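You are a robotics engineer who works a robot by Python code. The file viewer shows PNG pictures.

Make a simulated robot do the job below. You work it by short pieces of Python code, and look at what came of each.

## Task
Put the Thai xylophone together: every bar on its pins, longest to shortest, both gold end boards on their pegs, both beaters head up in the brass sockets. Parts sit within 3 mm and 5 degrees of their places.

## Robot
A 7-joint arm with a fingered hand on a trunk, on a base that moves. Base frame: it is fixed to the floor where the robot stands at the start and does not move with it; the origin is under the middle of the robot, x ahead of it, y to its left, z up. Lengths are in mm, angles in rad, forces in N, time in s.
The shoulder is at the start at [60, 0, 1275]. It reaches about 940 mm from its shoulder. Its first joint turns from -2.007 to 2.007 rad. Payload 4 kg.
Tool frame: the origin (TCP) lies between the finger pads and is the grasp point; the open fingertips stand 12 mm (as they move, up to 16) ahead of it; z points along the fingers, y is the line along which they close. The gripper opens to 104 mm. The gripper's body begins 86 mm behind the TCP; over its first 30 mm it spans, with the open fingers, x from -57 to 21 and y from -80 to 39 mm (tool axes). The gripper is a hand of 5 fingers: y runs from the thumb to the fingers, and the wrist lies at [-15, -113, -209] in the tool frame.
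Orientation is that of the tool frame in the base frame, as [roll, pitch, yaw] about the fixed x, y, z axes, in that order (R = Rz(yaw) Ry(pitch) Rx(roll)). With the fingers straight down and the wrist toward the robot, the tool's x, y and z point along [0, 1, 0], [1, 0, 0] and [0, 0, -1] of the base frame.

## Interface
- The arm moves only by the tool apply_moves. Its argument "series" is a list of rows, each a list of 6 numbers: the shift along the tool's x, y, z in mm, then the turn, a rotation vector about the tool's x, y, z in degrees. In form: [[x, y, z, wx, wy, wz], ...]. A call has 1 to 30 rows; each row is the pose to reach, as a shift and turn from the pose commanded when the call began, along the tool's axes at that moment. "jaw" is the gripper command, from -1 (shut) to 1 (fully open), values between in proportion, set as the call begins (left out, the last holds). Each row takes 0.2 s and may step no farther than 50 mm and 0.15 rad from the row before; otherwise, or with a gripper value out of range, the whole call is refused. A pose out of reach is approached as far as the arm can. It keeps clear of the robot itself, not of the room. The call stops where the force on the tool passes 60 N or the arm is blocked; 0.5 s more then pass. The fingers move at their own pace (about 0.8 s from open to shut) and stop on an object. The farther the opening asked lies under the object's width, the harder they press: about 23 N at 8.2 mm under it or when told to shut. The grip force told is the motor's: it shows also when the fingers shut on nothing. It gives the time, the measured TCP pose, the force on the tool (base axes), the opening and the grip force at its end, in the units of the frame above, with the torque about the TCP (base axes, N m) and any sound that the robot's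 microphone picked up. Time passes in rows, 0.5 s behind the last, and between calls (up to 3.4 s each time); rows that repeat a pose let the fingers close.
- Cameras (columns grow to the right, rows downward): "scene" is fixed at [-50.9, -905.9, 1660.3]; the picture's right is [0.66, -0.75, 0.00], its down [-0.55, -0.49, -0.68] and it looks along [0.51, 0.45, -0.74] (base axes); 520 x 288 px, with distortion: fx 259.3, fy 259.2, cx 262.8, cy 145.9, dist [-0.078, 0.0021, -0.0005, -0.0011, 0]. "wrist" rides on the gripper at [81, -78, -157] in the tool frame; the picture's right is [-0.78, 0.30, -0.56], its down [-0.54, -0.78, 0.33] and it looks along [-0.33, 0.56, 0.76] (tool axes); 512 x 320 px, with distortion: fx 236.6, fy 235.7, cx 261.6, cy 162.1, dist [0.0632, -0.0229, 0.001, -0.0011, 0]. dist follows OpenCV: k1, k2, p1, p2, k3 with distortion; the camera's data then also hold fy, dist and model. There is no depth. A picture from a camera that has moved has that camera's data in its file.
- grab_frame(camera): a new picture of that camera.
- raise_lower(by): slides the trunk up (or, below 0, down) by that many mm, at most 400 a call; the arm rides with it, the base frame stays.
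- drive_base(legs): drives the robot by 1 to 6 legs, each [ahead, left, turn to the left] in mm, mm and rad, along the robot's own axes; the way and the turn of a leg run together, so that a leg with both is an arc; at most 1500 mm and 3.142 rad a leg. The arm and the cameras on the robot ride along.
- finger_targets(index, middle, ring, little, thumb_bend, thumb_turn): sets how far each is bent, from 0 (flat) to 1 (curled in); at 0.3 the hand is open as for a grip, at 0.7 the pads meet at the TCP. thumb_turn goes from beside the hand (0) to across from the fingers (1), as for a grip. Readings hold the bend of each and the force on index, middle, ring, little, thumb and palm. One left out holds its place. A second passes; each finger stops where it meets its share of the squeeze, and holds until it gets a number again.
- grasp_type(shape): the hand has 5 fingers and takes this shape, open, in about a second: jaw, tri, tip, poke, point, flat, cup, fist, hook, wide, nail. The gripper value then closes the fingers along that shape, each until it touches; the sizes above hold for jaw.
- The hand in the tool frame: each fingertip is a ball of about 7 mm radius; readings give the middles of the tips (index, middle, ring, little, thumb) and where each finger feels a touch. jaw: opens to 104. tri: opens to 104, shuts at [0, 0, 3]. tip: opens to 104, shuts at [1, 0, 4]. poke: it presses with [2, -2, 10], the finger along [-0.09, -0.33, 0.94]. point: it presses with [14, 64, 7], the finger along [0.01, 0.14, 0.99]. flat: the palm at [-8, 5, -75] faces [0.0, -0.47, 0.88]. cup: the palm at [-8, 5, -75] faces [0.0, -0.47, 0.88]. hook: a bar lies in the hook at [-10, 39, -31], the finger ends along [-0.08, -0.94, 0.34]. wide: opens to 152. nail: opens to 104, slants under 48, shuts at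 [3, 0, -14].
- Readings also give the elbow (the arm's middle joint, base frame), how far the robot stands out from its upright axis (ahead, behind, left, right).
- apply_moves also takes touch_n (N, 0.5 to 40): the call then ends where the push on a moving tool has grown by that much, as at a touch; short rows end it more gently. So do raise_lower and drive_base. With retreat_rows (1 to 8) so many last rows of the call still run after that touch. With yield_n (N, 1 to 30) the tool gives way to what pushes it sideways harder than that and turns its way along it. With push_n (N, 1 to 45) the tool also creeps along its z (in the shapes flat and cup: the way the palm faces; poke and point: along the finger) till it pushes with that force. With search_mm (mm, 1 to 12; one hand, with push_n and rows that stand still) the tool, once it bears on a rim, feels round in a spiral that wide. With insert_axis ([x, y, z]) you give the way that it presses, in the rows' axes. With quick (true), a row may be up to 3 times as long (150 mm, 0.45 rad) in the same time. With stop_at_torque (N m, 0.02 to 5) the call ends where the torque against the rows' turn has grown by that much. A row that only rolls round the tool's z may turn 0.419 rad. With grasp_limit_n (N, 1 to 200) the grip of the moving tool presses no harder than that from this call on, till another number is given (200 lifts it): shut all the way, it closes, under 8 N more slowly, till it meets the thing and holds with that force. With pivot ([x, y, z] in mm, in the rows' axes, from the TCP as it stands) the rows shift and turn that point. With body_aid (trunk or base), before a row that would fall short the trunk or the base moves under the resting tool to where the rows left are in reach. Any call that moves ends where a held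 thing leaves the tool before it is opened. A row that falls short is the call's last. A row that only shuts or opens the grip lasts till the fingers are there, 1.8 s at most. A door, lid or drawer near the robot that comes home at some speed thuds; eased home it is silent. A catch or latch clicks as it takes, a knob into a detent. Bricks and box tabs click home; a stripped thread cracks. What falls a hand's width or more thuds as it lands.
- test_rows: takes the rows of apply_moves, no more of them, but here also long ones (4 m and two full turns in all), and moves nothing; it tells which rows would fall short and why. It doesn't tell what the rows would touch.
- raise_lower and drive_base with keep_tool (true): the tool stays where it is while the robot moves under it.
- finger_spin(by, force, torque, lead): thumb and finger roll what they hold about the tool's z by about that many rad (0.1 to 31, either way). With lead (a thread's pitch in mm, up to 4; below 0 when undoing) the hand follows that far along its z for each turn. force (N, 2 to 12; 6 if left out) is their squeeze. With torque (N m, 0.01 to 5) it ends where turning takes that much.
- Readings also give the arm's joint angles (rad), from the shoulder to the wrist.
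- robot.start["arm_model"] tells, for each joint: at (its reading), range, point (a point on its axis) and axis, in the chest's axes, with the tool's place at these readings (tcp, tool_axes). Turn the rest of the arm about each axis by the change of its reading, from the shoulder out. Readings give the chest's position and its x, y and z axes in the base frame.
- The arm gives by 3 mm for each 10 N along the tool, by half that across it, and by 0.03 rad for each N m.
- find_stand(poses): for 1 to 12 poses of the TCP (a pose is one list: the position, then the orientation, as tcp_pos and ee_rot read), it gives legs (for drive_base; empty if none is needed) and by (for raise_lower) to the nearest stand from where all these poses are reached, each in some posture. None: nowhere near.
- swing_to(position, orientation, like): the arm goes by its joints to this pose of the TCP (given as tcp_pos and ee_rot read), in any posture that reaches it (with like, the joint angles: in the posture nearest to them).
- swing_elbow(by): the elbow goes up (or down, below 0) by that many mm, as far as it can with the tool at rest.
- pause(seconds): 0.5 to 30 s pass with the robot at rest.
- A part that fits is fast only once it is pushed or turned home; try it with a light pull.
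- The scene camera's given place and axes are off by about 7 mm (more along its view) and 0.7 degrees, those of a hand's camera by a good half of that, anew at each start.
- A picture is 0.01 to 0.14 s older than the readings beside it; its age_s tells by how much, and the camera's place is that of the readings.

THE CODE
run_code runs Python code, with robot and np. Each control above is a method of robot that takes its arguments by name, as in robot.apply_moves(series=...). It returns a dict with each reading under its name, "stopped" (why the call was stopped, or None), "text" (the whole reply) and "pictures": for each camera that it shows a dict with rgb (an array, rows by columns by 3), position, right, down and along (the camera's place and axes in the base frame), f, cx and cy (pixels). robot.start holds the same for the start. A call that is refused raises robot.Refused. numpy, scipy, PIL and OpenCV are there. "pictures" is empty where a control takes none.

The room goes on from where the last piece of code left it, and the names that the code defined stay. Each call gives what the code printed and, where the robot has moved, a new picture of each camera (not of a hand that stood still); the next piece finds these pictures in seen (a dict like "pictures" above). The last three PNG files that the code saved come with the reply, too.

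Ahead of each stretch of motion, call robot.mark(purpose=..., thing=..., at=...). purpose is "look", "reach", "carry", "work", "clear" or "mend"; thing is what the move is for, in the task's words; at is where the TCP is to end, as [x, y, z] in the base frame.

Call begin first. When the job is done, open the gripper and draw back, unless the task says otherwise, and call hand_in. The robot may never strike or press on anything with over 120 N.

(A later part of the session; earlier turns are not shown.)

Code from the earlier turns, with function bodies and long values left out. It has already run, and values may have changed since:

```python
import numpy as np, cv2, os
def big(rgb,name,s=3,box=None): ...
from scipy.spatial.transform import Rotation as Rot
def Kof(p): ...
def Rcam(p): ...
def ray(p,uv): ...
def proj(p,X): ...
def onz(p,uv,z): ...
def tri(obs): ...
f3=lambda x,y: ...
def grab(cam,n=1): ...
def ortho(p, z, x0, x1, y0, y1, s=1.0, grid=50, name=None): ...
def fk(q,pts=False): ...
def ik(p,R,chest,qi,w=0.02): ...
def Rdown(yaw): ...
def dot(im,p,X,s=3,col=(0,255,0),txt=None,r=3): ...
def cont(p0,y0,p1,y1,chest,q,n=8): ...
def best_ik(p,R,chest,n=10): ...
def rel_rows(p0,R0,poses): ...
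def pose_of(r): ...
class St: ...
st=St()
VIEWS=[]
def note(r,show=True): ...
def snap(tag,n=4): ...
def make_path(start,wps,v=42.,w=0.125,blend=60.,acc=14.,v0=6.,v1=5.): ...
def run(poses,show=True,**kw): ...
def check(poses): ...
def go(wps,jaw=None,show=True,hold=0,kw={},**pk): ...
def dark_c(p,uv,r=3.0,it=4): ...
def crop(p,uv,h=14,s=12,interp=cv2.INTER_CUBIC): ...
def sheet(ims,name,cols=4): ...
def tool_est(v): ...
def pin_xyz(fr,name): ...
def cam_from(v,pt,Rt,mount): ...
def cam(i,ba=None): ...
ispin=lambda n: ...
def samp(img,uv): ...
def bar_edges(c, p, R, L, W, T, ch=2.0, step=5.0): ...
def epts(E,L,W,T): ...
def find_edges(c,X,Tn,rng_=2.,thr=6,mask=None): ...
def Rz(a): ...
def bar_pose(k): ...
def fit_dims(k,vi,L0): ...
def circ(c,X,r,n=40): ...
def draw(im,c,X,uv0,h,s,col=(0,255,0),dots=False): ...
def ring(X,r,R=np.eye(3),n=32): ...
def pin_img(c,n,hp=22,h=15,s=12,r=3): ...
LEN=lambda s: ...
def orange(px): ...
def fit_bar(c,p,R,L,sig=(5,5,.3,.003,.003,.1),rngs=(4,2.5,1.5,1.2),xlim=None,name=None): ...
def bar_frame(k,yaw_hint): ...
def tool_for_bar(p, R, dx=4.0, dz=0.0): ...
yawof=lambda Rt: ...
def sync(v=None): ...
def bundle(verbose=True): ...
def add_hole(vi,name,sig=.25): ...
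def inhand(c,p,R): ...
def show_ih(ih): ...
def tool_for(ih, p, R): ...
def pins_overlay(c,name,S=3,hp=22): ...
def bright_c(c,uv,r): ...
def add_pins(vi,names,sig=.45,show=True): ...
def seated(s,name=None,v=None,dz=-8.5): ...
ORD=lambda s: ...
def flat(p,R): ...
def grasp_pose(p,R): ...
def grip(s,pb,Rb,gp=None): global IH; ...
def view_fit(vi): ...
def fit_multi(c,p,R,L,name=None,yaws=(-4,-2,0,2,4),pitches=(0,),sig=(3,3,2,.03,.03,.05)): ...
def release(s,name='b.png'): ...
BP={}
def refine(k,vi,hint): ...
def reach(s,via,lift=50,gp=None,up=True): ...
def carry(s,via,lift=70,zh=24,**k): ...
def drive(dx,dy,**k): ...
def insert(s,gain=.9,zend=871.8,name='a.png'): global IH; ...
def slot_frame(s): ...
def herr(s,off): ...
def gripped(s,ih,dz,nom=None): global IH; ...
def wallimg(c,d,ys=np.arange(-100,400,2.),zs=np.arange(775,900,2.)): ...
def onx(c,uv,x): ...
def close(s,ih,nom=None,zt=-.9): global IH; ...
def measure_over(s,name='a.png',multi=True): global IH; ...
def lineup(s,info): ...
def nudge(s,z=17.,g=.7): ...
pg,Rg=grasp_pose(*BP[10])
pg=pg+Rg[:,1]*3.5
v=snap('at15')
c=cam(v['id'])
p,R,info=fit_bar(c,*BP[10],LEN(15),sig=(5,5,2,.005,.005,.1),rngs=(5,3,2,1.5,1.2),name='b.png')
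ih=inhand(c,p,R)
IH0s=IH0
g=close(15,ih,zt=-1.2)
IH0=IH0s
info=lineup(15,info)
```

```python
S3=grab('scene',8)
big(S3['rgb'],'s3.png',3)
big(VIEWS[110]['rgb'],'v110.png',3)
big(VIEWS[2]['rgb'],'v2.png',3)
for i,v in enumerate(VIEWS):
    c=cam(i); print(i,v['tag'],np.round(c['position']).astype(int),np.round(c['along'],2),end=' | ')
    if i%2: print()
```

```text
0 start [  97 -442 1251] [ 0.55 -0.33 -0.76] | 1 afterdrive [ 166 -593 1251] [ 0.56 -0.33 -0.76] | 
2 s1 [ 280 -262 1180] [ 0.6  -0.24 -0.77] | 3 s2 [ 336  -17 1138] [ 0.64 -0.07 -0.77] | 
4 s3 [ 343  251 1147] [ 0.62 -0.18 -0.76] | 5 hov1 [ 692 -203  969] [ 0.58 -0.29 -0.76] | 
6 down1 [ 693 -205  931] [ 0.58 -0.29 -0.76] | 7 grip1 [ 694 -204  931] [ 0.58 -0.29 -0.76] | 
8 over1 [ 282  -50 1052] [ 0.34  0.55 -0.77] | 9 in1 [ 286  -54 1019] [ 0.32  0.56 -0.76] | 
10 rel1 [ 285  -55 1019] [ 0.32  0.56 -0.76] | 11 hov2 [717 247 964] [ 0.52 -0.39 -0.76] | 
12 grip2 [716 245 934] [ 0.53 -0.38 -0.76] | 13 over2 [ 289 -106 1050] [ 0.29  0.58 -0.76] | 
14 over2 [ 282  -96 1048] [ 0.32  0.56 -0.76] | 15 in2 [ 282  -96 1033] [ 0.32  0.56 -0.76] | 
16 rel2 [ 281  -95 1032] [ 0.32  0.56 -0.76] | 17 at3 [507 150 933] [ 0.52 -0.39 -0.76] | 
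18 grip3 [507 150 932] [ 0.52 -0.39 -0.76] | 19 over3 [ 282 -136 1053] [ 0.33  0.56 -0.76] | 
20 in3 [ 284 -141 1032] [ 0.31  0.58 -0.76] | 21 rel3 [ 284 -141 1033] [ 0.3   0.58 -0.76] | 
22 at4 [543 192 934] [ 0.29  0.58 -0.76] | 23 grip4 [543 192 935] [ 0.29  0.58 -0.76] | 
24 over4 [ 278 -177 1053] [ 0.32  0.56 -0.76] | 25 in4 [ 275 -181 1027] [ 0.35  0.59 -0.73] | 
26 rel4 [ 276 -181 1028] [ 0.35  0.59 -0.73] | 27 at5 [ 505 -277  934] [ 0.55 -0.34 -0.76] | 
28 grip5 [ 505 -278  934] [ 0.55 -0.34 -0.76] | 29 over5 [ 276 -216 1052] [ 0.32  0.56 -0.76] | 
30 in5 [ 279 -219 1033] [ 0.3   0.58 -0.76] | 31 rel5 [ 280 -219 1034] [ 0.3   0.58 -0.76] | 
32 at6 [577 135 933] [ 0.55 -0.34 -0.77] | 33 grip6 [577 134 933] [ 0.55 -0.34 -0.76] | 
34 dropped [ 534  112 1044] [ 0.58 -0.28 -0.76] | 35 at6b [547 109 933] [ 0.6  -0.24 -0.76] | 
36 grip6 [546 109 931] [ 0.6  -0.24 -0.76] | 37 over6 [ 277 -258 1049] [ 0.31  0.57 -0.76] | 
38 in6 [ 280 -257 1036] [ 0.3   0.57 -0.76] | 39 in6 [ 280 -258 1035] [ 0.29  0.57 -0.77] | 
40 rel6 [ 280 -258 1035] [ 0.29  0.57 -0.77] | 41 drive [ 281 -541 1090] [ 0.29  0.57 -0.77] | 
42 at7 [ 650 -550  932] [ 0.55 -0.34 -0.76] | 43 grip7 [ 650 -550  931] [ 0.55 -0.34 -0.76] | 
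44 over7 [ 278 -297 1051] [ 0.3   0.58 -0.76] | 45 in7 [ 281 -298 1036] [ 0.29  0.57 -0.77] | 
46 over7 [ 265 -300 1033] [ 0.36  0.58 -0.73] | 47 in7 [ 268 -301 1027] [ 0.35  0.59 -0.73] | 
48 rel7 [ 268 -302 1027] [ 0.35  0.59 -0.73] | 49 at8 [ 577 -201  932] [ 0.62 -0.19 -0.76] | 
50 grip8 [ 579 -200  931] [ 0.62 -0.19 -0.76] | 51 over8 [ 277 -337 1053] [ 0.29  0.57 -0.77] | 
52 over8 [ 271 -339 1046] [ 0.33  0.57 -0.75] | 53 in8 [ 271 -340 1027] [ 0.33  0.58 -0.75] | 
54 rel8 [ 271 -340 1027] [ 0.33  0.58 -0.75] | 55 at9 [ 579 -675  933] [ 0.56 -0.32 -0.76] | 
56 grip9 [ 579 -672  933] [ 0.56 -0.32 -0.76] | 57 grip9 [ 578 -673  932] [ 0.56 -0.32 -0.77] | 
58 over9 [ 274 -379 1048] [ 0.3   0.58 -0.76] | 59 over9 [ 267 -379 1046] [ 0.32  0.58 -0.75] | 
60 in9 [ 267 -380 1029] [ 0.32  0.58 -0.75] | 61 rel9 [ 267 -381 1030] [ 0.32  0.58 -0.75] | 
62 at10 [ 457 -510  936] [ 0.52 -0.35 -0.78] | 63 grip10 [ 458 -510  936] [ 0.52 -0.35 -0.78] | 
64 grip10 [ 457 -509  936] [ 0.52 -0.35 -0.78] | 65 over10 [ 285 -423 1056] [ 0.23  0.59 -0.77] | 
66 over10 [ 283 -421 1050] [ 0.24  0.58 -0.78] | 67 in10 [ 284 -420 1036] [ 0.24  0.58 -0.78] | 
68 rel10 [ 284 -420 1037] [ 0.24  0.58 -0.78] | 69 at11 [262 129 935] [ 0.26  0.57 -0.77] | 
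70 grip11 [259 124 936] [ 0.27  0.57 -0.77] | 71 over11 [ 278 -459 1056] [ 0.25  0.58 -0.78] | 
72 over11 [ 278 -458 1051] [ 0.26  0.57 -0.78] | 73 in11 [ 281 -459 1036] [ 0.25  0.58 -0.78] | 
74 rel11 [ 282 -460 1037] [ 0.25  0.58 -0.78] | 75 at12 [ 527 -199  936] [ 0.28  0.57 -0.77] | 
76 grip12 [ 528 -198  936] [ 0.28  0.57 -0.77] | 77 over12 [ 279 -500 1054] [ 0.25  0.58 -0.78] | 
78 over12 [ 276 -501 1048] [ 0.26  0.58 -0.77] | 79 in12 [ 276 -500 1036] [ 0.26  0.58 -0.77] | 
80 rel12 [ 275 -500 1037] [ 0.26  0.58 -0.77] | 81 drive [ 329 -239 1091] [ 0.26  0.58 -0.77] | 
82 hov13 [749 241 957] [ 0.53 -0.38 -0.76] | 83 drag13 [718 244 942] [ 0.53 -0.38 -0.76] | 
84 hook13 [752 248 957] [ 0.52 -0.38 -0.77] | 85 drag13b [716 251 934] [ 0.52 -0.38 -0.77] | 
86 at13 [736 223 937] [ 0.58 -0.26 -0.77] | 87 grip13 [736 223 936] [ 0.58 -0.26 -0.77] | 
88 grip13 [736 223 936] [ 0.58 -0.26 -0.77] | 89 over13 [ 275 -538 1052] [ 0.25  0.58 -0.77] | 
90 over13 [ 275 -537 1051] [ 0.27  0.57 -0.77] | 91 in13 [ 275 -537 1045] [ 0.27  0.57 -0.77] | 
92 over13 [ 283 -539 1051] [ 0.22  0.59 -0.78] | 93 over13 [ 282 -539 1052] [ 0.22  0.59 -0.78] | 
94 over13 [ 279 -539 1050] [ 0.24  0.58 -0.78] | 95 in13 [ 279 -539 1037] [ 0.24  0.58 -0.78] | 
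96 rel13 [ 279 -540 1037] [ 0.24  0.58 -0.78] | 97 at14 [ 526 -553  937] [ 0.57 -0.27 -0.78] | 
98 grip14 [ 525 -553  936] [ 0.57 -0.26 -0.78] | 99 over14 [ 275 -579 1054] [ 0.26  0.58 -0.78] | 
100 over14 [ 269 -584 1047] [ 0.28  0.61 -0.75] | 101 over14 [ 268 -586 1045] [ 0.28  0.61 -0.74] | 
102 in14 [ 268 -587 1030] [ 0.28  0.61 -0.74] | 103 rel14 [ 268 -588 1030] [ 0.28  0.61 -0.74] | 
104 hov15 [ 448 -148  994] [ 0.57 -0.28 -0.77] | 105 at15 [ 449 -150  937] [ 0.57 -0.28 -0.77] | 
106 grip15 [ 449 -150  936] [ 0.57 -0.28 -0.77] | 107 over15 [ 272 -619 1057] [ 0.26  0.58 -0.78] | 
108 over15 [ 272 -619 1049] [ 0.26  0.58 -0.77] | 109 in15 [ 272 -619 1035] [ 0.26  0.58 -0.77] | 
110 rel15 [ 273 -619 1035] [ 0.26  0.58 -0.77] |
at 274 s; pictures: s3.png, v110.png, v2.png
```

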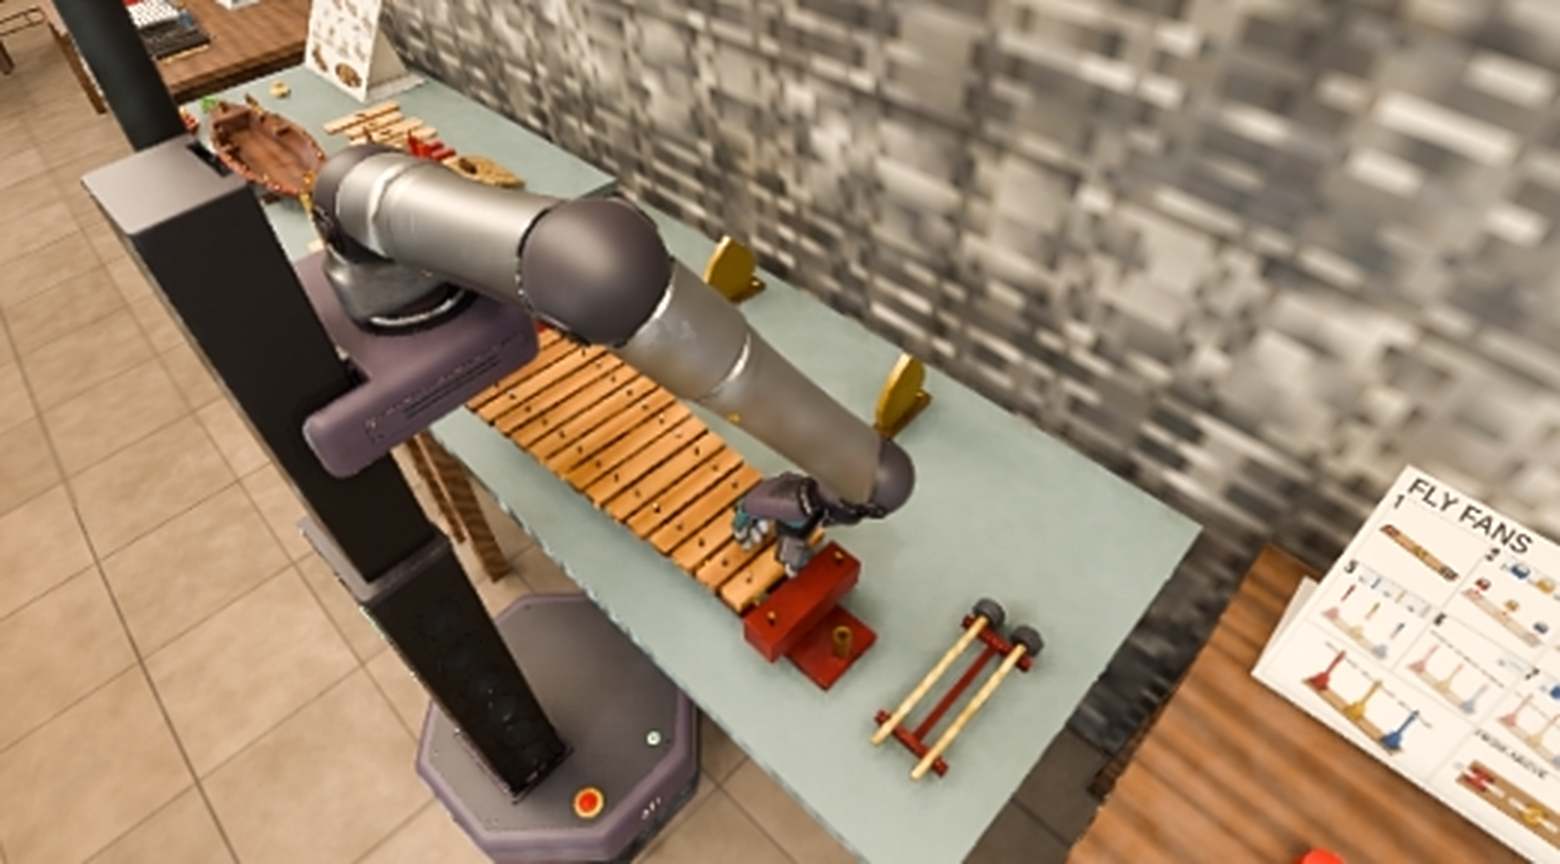

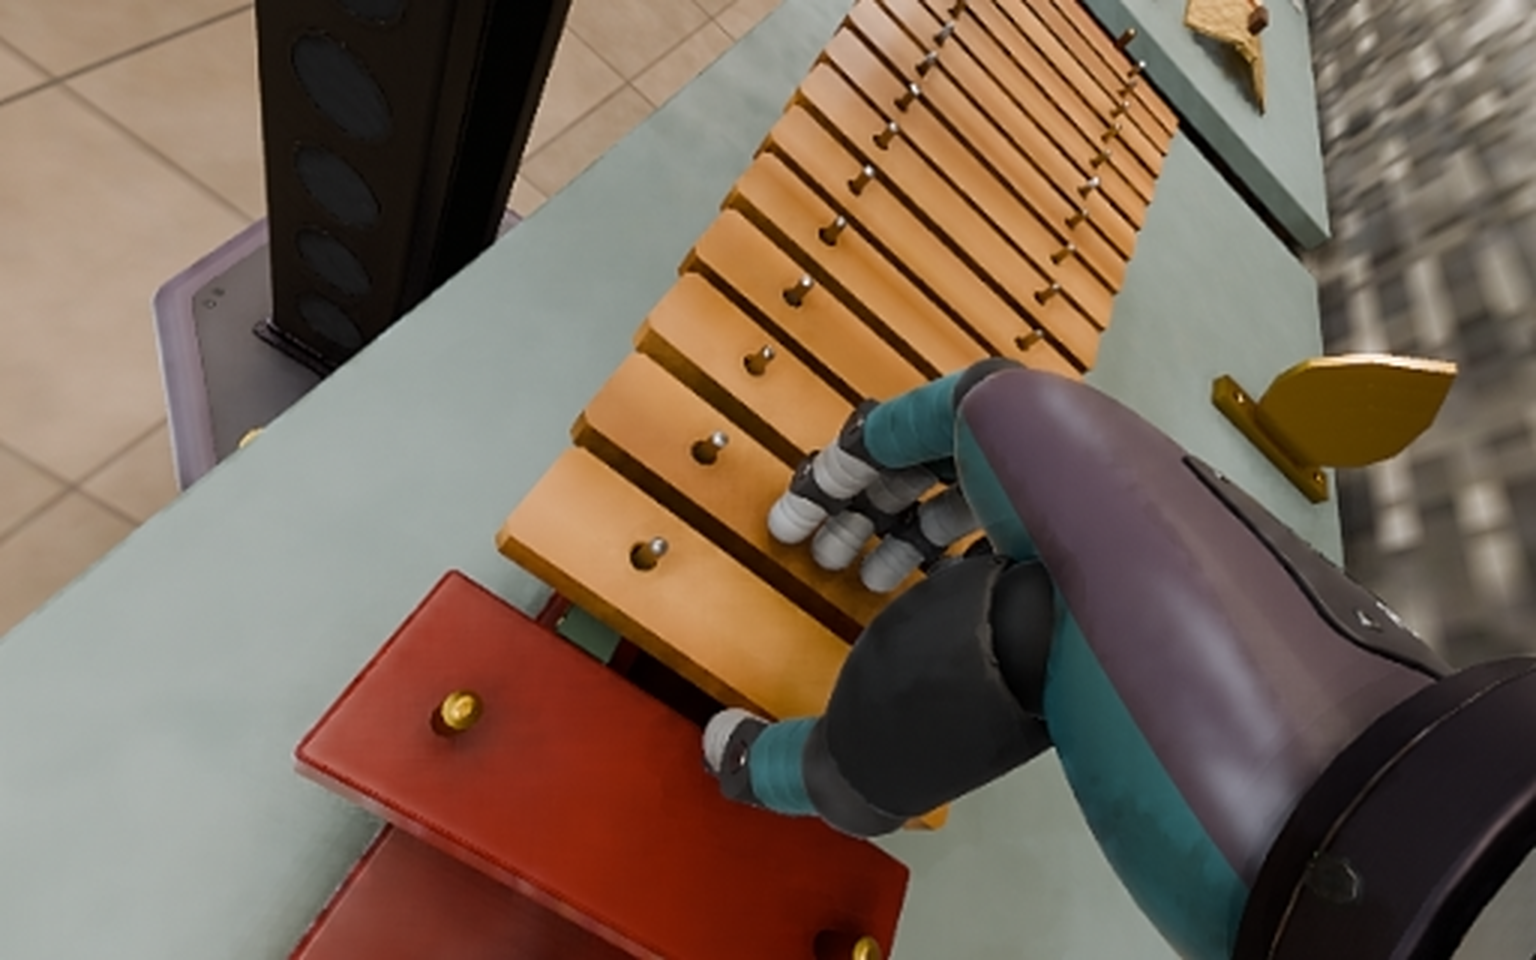

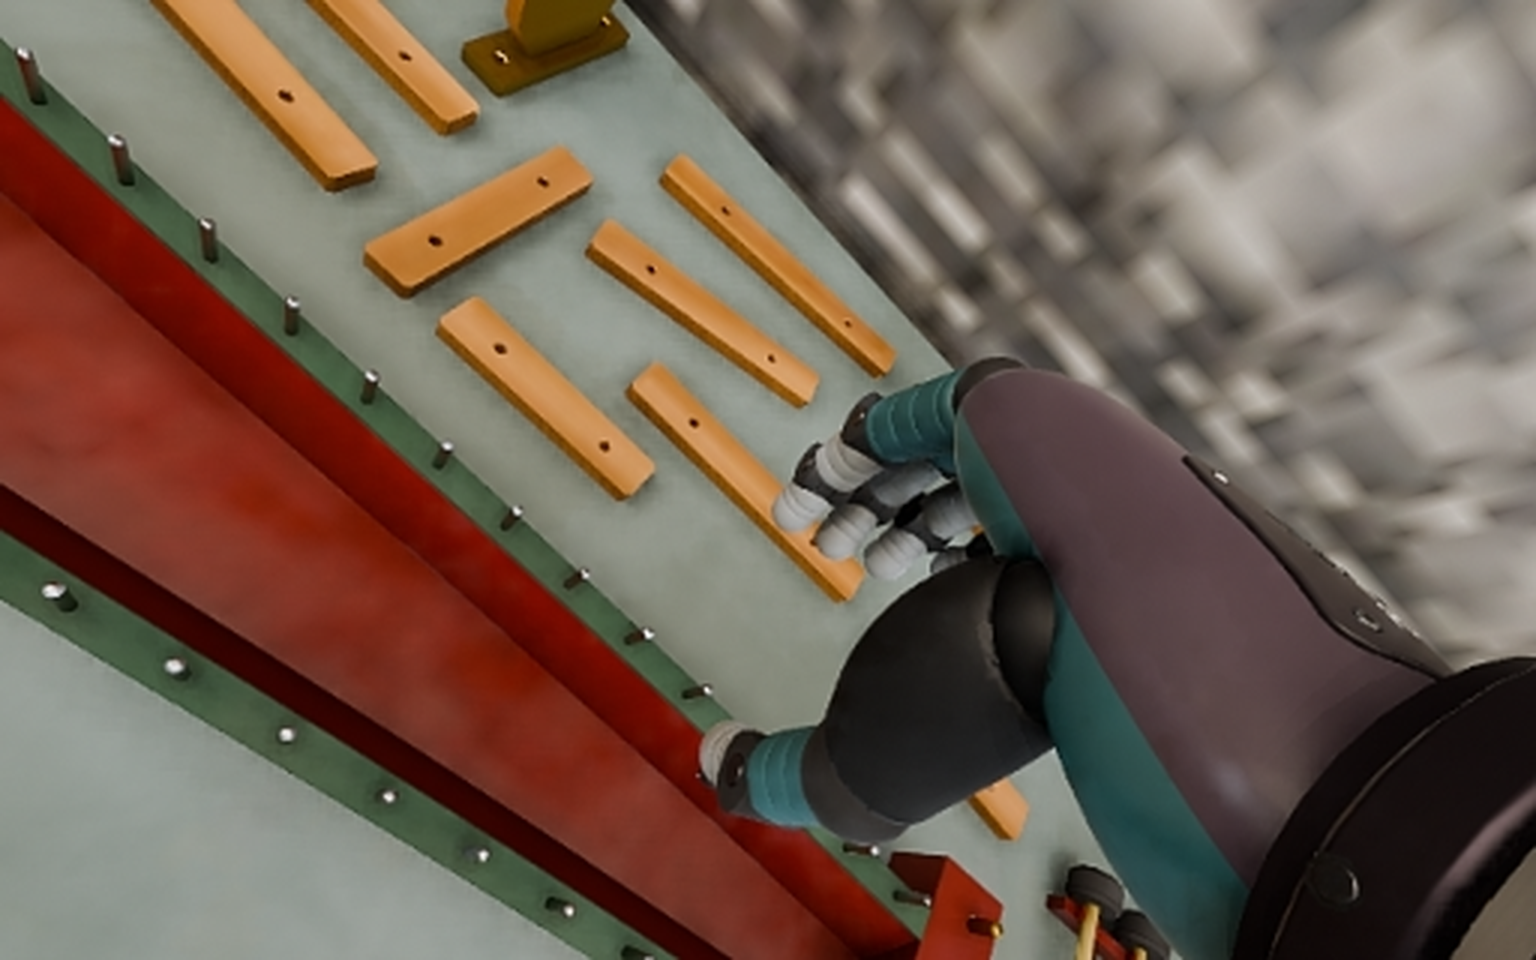

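```python
def vis(X,ids=None,m=10):
    out=[]
    for i in (ids or range(len(VIEWS))):
        c=cam(i); d=(np.array(X,float)-c['position'])@Rcam(c)
        if d[2]<30 or (d[0]**2+d[1]**2)/d[2]**2>1.9: continue
        uv=proj(c,X)[0]
        if m<uv[0]<512-m and m<uv[1]<320-m: out.append((i,uv,np.linalg.norm(d)))
    return out
def inhandmask(uv):
    poly=np.array([(230,240),(255,160),(330,115),(400,150),(512,220),(512,320),(380,320),(340,260),(290,280),(240,270)])
    return cv2.pointPolygonTest(poly.astype(np.float32),(float(uv[0]),float(uv[1])),False)>0
for nm,X in (('b1',(763,-39,800)),('b2',(712,-459,800))):
    L=[a for a in vis(X,m=-10) if not inhandmask(a[1])]
    print(nm,[(a[0],int(a[2])) for a in L])
```

```text
b1 [(2, 653), (3, 545), (17, 344), (18, 344), (19, 552), (79, 711), (80, 712), (89, 741), (90, 740), (91, 738), (92, 737), (93, 737), (94, 739), (95, 735), (96, 735), (99, 771), (100, 775), (102, 773), (103, 774), (107, 802), (108, 799), (109, 795), (110, 794)]
b2 [(0, 762), (1, 720), (17, 656), (18, 656), (34, 646), (99, 519), (100, 521), (105, 427), (106, 428)]
at 274 s; pictures: none, as the robot has not moved
```

```python
def cropX(i,X,mm=120,px=480,gain=1.):
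    c=cam(i); uv=proj(c,X)[0]; d=(np.array(X,float)-c['position'])@Rcam(c)
    h=int(np.ceil(mm*c['f']/d[2])); s=max(1,int(px/(2*h)))
    im=crop(VIEWS[i],uv,h,s); im=np.clip(im*gain,0,255).astype(np.uint8); cv2.putText(im,str(i),(5,18),0,.6,(255,0,0),2)
    return im,uv,h,s
sheet([cropX(i,(763,-39,820),gain=1.3)[0] for i in (2,3,17,19,79,89,100,107,110)],'a.png',3)
sheet([cropX(i,(712,-459,820),gain=1.3)[0] for i in (0,1,17,34,99,105,104,27,62)],'b.png',3)
```

```text
at 274 s; pictures: a.png, b.png
```

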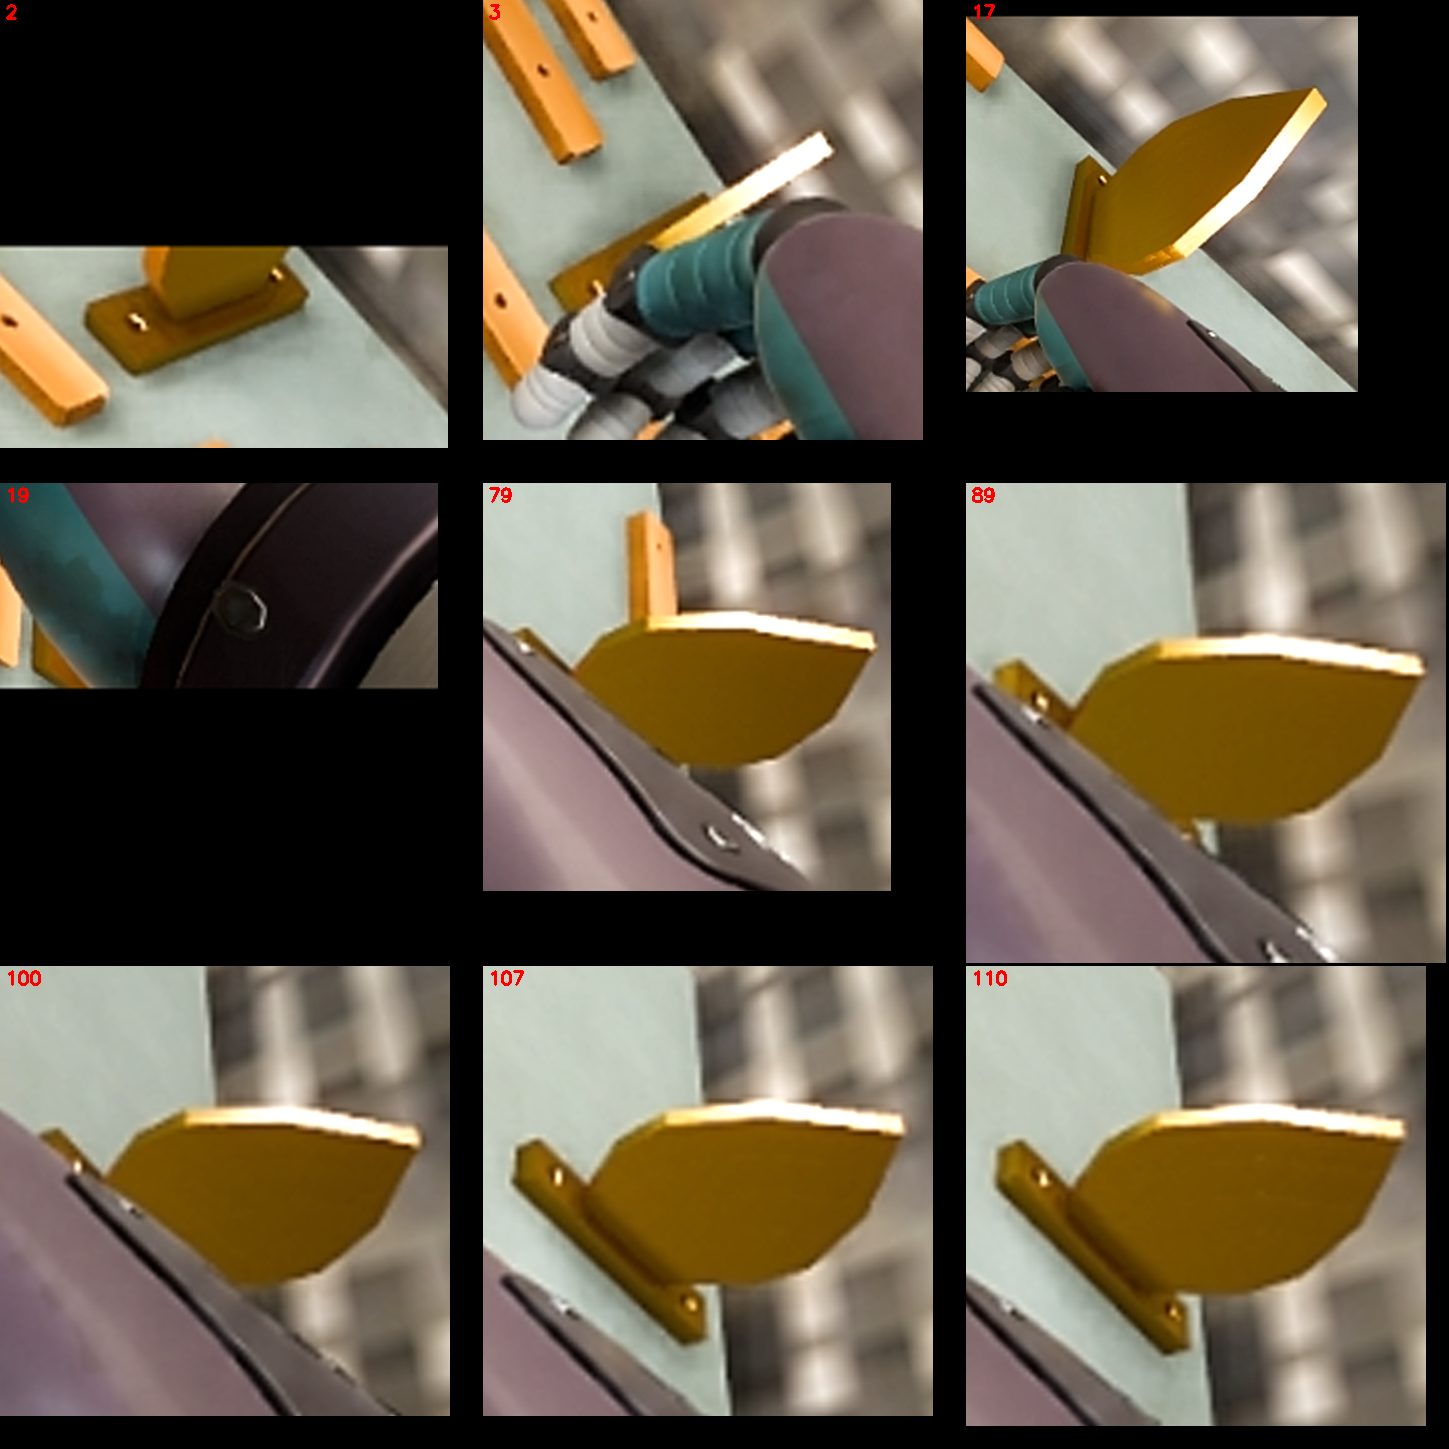

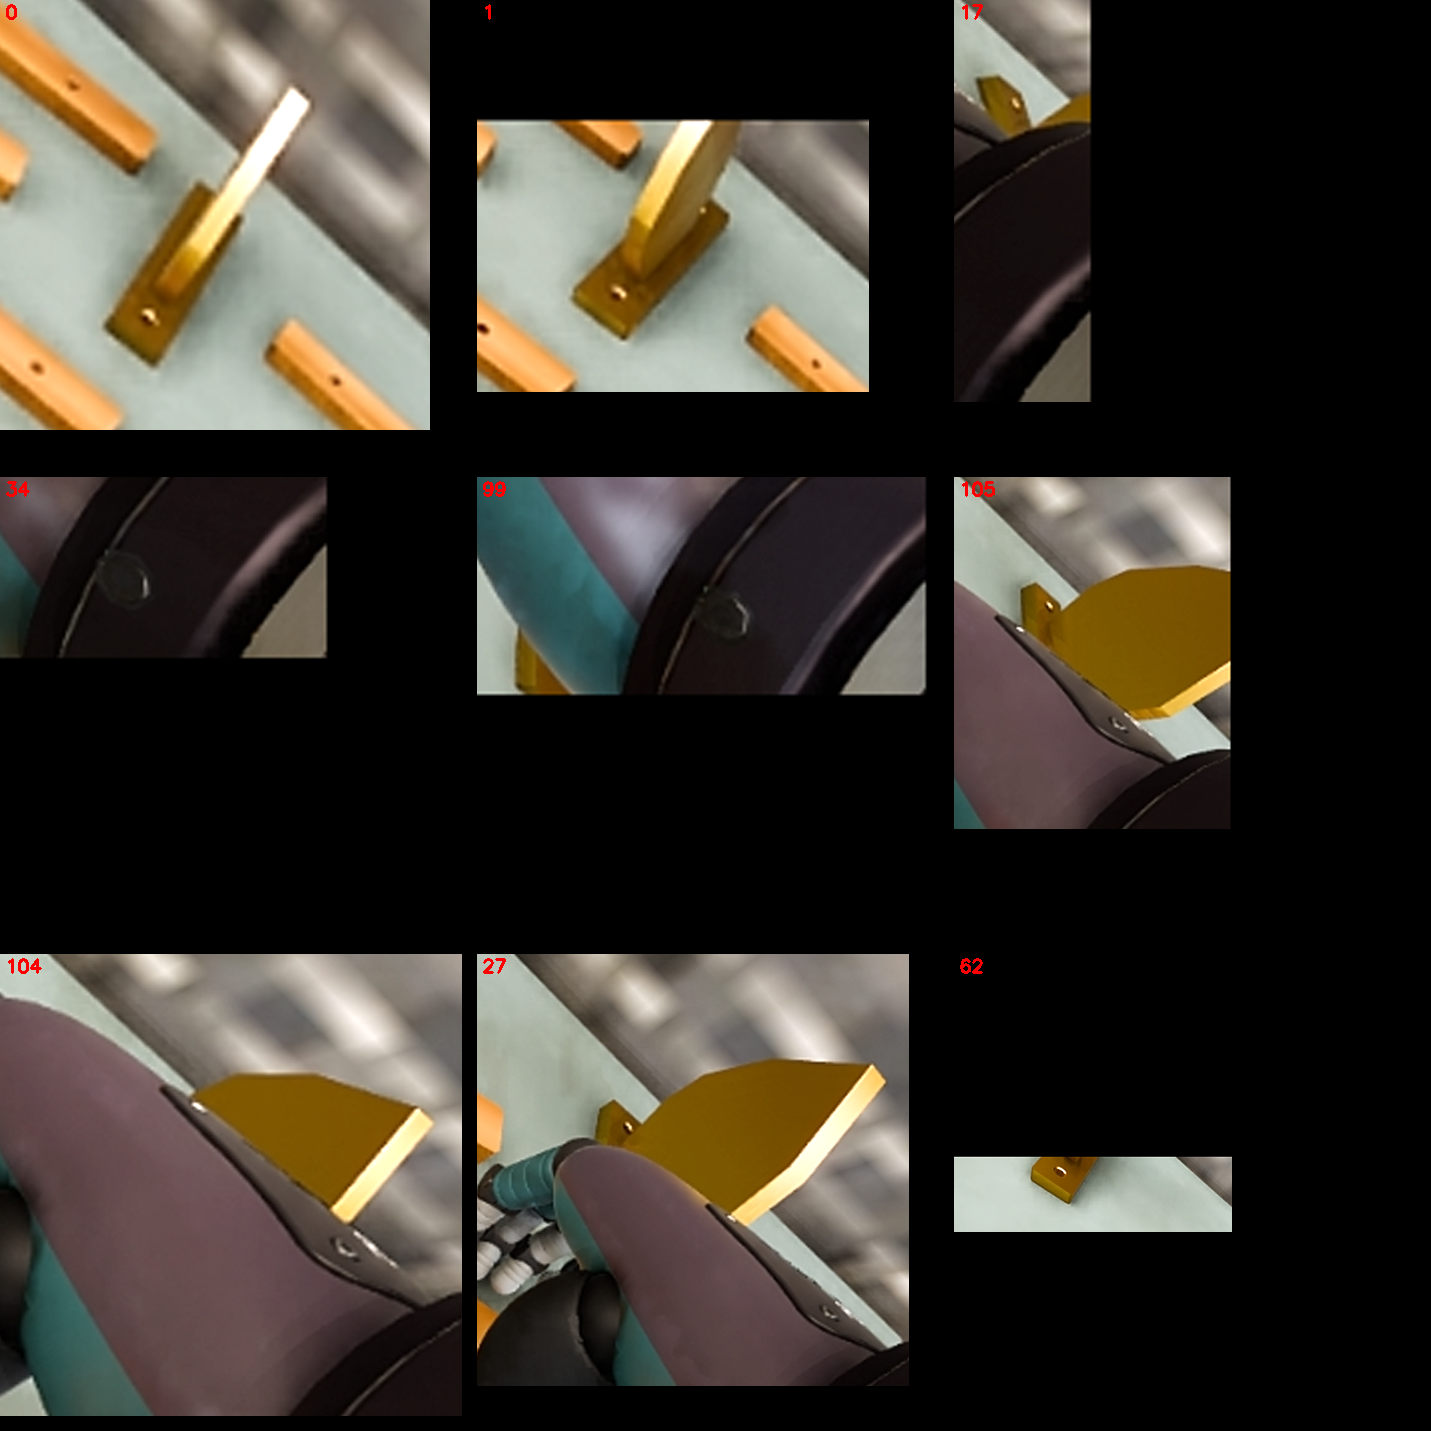

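```python
from scipy.optimize import least_squares
def sheetmap(ids,X,cols=3,**k):
    cs=[cropX(i,X,**k) for i in ids]; H=max(c[0].shape[0] for c in cs)+3; W=max(c[0].shape[1] for c in cs)+3
    def f(i,x,y):
        k=ids.index(i); _,uv,h,s=cs[k]
        return uv-h+(np.array([x-(k%cols)*W,y-(k//cols)*H])+.5)/s
    return f
fa=sheetmap([2,3,17,19,79,89,100,107,110],(763,-39,820)); fb=sheetmap([0,1,17,34,99,105,104,27,62],(712,-459,820))
# shape: PL,PW,PH,HX,T, w0,w1,z1,w2,z2,w3,z3,zt
def bpt(sh,name):
    PL,PW,PH,HX,T,w0,w1,z1,w2,z2,w3,z3,zt=sh
    k,sx,sy=name
    if k=='pt': return np.array([sx*PL,sy*PW,PH])
    if k=='pb': return np.array([sx*PL,sy*PW,0])
    if k=='h': return np.array([sx*HX,0,PH])
    w,z={'0':(w0,PH),'1':(w1,z1),'2':(w2,z2),'3':(w3,z3),'t':(0,zt)}[k]
    return np.array([sx*w,sy*T,z])
O1=[(110,('t',0,-1),1400,1138),(110,('t',0,1),1404,1122),(110,('3',1,-1),1363,1224),(110,('2',1,-1),1300,1280),(110,('1',1,-1),1222,1297),(110,('3',-1,-1),1268,1122),(110,('2',-1,-1),1162,1128),(110,('0',-1,-1),1072,1198),
 (110,('h',-1,0),1043,1178),(110,('h',1,0),1175,1309),(110,('pb',-1,-1),997,1178),(110,('pt',-1,1),1021,1141),(110,('pb',1,-1),1168,1354),(110,('pt',1,-1),1188,1346),
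 (2,('h',-1,0),137,321),(2,('h',1,0),277,274),(2,('pb',-1,-1),134,377),(2,('pt',-1,1),88,302),(2,('pb',-1,1),85,319),(2,('pt',1,-1),308,290),(2,('pb',1,-1),303,308),
 (17,('t',0,1),1314,88),(17,('t',0,-1),1326,103),(17,('3',1,1),1230,99),(17,('2',1,1),1158,132),(17,('pt',1,1),1089,156),(17,('pb',1,1),1076,165),(17,('h',1,0),1104,181),(17,('2',-1,1),1172,248),(17,('2',-1,-1),1186,262),
 (3,('t',0,1),821,131),(3,('t',0,-1),832,150),(3,('pt',1,1),703,194),(3,('pt',-1,1),554,274)]
O2=[(0,('h',-1,0),149,316),(0,('t',0,1),292,87),(0,('t',0,-1),311,102),(0,('pt',1,1),203,181),(0,('pt',1,-1),244,217),(0,('pb',-1,1),105,328),(0,('pb',-1,-1),153,365),
 (1,('h',-1,0),618,293),(1,('pb',-1,1),572,300),(1,('pb',-1,-1),625,340),(1,('pt',1,-1),729,213),
 (105,('h',1,0),1050,606),(105,('pt',1,1),1037,584),(105,('pb',1,1),1022,587),(105,('2',1,1),1130,571),(105,('3',1,1),1197,566),
 (104,('t',0,1),417,1108),(104,('t',0,-1),433,1123),(104,('3',1,1),314,1074),(104,('2',1,1),240,1074),
 (27,('t',0,1),871,1065),(27,('t',0,-1),885,1081),(27,('3',1,1),775,1059),(27,('2',1,1),703,1075),(27,('h',1,0),629,1128),(27,('pt',1,1),614,1100),(27,('pb',1,1),599,1108),(27,('3',-1,1),775,1150+0),(62,('h',-1,0),1060,1171),(62,('pb',-1,-1),1070,1204)]
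O2=[o for o in O2 if o[1]!=('3',-1,1)]
def res(x):
    sh=x[6:]; r=[]
    for O,f,b in ((O1,fa,x[0:3]),(O2,fb,x[3:6])):
        R=Rot.from_euler('z',b[2],degrees=True).as_matrix()
        for i,nm,u,v in O:
            r+=list(proj(cam(i),np.r_[b[:2],760]+R@bpt(sh,nm))[0]-f(i,u,v))
    r+=list((sh-sh0)*.01)
    return np.array(r)
sh0=np.array([80,18,10,60,5,40,55,40,55,70,38,105,142.])
s=least_squares(res,np.r_[763,-39,0,712,-459,0,sh0],loss='soft_l1',f_scale=.6)
print(np.round(s.x,1)); r=res(s.x)[:-13].reshape(-1,2); print(np.round(np.linalg.norm(r,axis=1),1))
SH=s.x[6:].copy(); BD=[s.x[0:3].copy(),s.x[3:6].copy()]
```

```text
[ 769.1  -41.5   -4.   723.3 -460.9    0.4   73.    17.3   12.9   58.2    5.7   37.3   56.5   38.6   60.4   68.8   39.3  104.8  139.3]
[0.2 1.4 1.2 1.2 0.  1.4 2.4 2.7 1.2 1.  2.3 0.5 1.4 0.3 1.  1.2 0.3 0.4 1.2 0.4 0.7 1.6 1.3 1.9 9.  1.7 0.8 0.9 0.8 1.8 1.  1.1 0.4 2.  0.4 0.3 0.5 0.5 0.4
 0.3 0.5 0.1 0.5 0.3 1.  0.5 0.7 1.4 1.9 0.3 0.5 0.4 0.6 1.1 0.5 1.  1.6 0.1 0.1 0.3 0.6 0.6 1.3]
at 274 s; pictures: none, as the robot has not moved
```

```python
from scipy.spatial import ConvexHull
def board_geom(sh):
    PL,PW,PH,HX,T,w0,w1,z1,w2,z2,w3,z3,zt=sh
    prof=[(-w0,PH),(-w1,z1),(-w2,z2),(-w3,z3),(0,zt),(w3,z3),(w2,z2),(w1,z1),(w0,PH)]
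    E=[]
    for sy in(-1,1):
        for a,b in zip(prof[:-1],prof[1:]): E.append(((a[0],sy*T,a[1]),(b[0],sy*T,b[1]),'bl'))
    E.append(((0,-T,zt),(0,T,zt),'bl'))
    cs=[(-PL,-PW),(PL,-PW),(PL,PW),(-PL,PW)]
    for a,b in zip(cs,cs[1:]+cs[:1]):
        E.append(((*a,PH),(*b,PH),'pt')); E.append(((*a,0),(*b,0),'pb')); E.append(((*a,0),(*a,PH),'pv'))
    V1=np.array([(a,sy*T,b) for a,b in prof for sy in(-1,1)]); V2=np.array([(*a,z) for a in cs for z in(0,PH)])
    return E,[V1,V2]
def occluded(X,o,hulls):
    occ=np.zeros(len(X),bool)
    for eq in hulls:
        d=X-o; a=d@eq[:,:3].T; b=-(o@eq[:,:3].T+eq[:,3]+.15)
        with np.errstate(divide='ignore',invalid='ignore'): t=b/a
        t0=np.where(a<0,t,-np.inf).max(1); t1=np.where(a>0,t,np.inf).min(1)
        occ|=(t0<t1)&(t0<1)&(t1>0)
    return occ
def board_samples(sh,c,p,R,step=2.5,sil=True):
    E,Vs=board_geom(sh); hulls=[ConvexHull(V).equations for V in Vs]; o=R.T@(c['position']-p)
    idx=[];ts=[]
    for k,(a,b,kind) in enumerate(E):
        uv=proj(c,p+np.array([a,b])@R.T); L=np.linalg.norm(uv[1]-uv[0]); n=int(min(60,max(0,(L-3)/step)))
        if L>3: 
            for t in (np.linspace(1.5/L,1-1.5/L,n+1) if n else [.5]): idx.append(k); ts.append(t)
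    idx=np.array(idx); ts=np.array(ts); A=np.array([e[0] for e in E])[idx]; B=np.array([e[1] for e in E])[idx]; X=A+(B-A)*ts[:,None]
    ok=~occluded(X,o,hulls)
    # silhouette flag: a point just beside the edge sees past the board
    T=(B-A)/np.linalg.norm(B-A,axis=1,keepdims=True); v=X-o; N=np.cross(T,v); N/=np.linalg.norm(N,axis=1,keepdims=True); far=lambda Y:o+(Y-o)*3
    s=~occluded(far(X+N*.8),o,hulls)|~occluded(far(X-N*.8),o,hulls)
    kind=np.array([E[k][2] for k in idx])
    if sil: ok&=s|(kind=='bl')
    return idx[ok],ts[ok],s[ok]
def board_pts(sh,idx,ts):
    E,_=board_geom(sh); A=np.array([e[0] for e in E])[idx]; B=np.array([e[1] for e in E])[idx]
    return A+(B-A)*ts[:,None],(B-A)/np.linalg.norm(B-A,axis=1,keepdims=True)
def isgold(px):
    r,g,b=px[...,0],px[...,1],px[...,2]
    return ((r>1.05*g)&(g>1.8*b+3)&(g>.52*r)&(r>30))|((r>200)&(r>b+5)&(g>150))
def board_meas(sh,c,p,R,rng_=2.,mask=None):
    idx,ts,s=board_samples(sh,c,p,R); X,T=board_pts(sh,idx,ts); m,n,ok=find_edges(c,p+X@R.T,T@R.T,rng_,mask=mask)
    a=isgold(samp(c['rgb'],m+n*1.6)); b=isgold(samp(c['rgb'],m-n*1.6)); ok&=(a|b)
    return idx[ok],ts[ok],m[ok],n[ok]
def board_overlay(c,sh,p,R,meas=None,px=700,mm=100,gain=1.3,ctr=(0,0,65)):
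    X0=p+R@np.array(ctr,float); uv=proj(c,X0)[0]; d=(X0-c['position'])@Rcam(c); h=int(np.ceil(mm*c['f']/d[2])); s=max(1,int(px/(2*h)))
    im=np.clip(crop(c,uv,h,s)*gain,0,255).astype(np.uint8)
    idx,ts,_=board_samples(sh,c,p,R,step=1,sil=False); X,_=board_pts(sh,idx,ts); draw(im,c,p+X@R.T,uv,h,s,(0,255,255),True)
    a=np.linspace(0,2*np.pi,25)
    for sx in(-1,1): draw(im,c,p+np.c_[sx*sh[3]+HR*np.cos(a),HR*np.sin(a),np.full(25,sh[2])]@R.T,uv,h,s,(0,255,0))
    if meas is not None:
        for q in (meas[2]-uv+h)*s-.5: cv2.circle(im,(int(round(q[0])),int(round(q[1]))),1,(255,0,0),-1)
    return im
HR=5.
# static hand mask
stack=np.array([v['rgb'] for v in VIEWS[2:]]); med=np.median(stack,0).astype(np.uint8)
HM=np.zeros((320,512),np.uint8)
cv2.fillPoly(HM,[(np.array([(690,720),(815,700),(850,620),(760,530),(780,450),(870,380),(985,345),(1090,380),(1215,450),(1400,600),(1460,660),(1536,645),(1536,960),(1190,960),(1110,880),(1045,765),(900,850),(700,810)])/3).astype(np.int32)],1)
HM=HM>0
RZ=lambda a:Rot.from_euler('z',a,degrees=True).as_matrix()
BV=[[2,3,17,79,89,95,100,107,110],[0,1,27,62,104,105]]
def fit_boards(rngs=(2.5,2,1.5,1.2)):
    global SH
    for rg in rngs:
        M=[(k,i,board_meas(SH,cam(i),np.r_[BD[k][:2],760],RZ(BD[k][2]),rg,HM)) for k in(0,1) for i in BV[k]]; M=[m for m in M if len(m[2][0])>2]
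        cams={i:cam(i) for _,i,_ in M}
        def f(x):
            sh=x[6:19]; r=[]
            for j,(k,i,(idx,ts,m,n)) in enumerate(M):
                b=x[3*k:3*k+3]; X,_=board_pts(sh,idx,ts); r.append(((proj(cams[i],np.r_[b[:2],760]+X@RZ(b[2]).T)+x[19+2*j:21+2*j]-m)*n).sum(1)/.3)
            for O,ff,b in ((O1,fa,x[0:3]),(O2,fb,x[3:6])):
                for i,nm,u,v in O:
                    if nm[0]=='h': r.append((proj(cam(i),np.r_[b[:2],760]+RZ(b[2])@bpt(sh,nm))[0]-ff(i,u,v))/.5)
            r.append(x[19:]/.15); r.append((sh-SH)/20)
            return np.concatenate(r)
        s=least_squares(f,np.r_[BD[0],BD[1],SH,np.zeros(2*len(M))],loss='cauchy',f_scale=1.5,max_nfev=25)
        BD[0],BD[1],SH=s.x[:3].copy(),s.x[3:6].copy(),s.x[6:19].copy()
        print(np.round(s.x[:19],1))
    return M,s
M,s=fit_boards(); print(np.round(s.x[19:],2))
sheet([board_overlay(cam(i),SH,np.r_[BD[k][:2],760],RZ(BD[k][2]),m,px=520) for k,i,m in M if i in(2,17,110,0,1,27,105,3,89)],'a.png',3)
```

```text
[ 770.1  -40.9   -4.2  723.  -460.3    0.5   74.1   17.7   12.5   57.6    6.    35.7   56.8   43.5   59.9   69.8   39.6  105.   139.6]
[ 770.   -40.9   -4.3  722.9 -460.3    0.5   74.3   17.6   12.5   57.6    6.    35.7   57.2   44.8   59.6   70.2   39.6  105.1  139.7]
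[ 770.1  -40.6   -4.2  723.  -460.4    0.4   74.3   17.7   12.5   57.6    6.    35.9   57.4   45.5   59.6   70.4   39.7  105.1  139.8]
[ 770.1  -40.6   -4.2  723.1 -460.4    0.4   74.2   17.7   12.5   57.7    6.    35.9   57.4   45.6   59.7   70.5   39.8  105.1  139.9]
[ 0.09  0.45 -0.12  0.02 -0.52  1.35 -0.6  -0.44 -0.33  0.3  -0.06 -0.04 -0.28 -0.07 -0.01 -0.03  0.22  0.01 -0.18  0.05 -0.23  0.04  0.07  0.08  0.04  0.99
 -0.35  0.3   0.02 -0.11]
at 274 s; pictures: a.png
```

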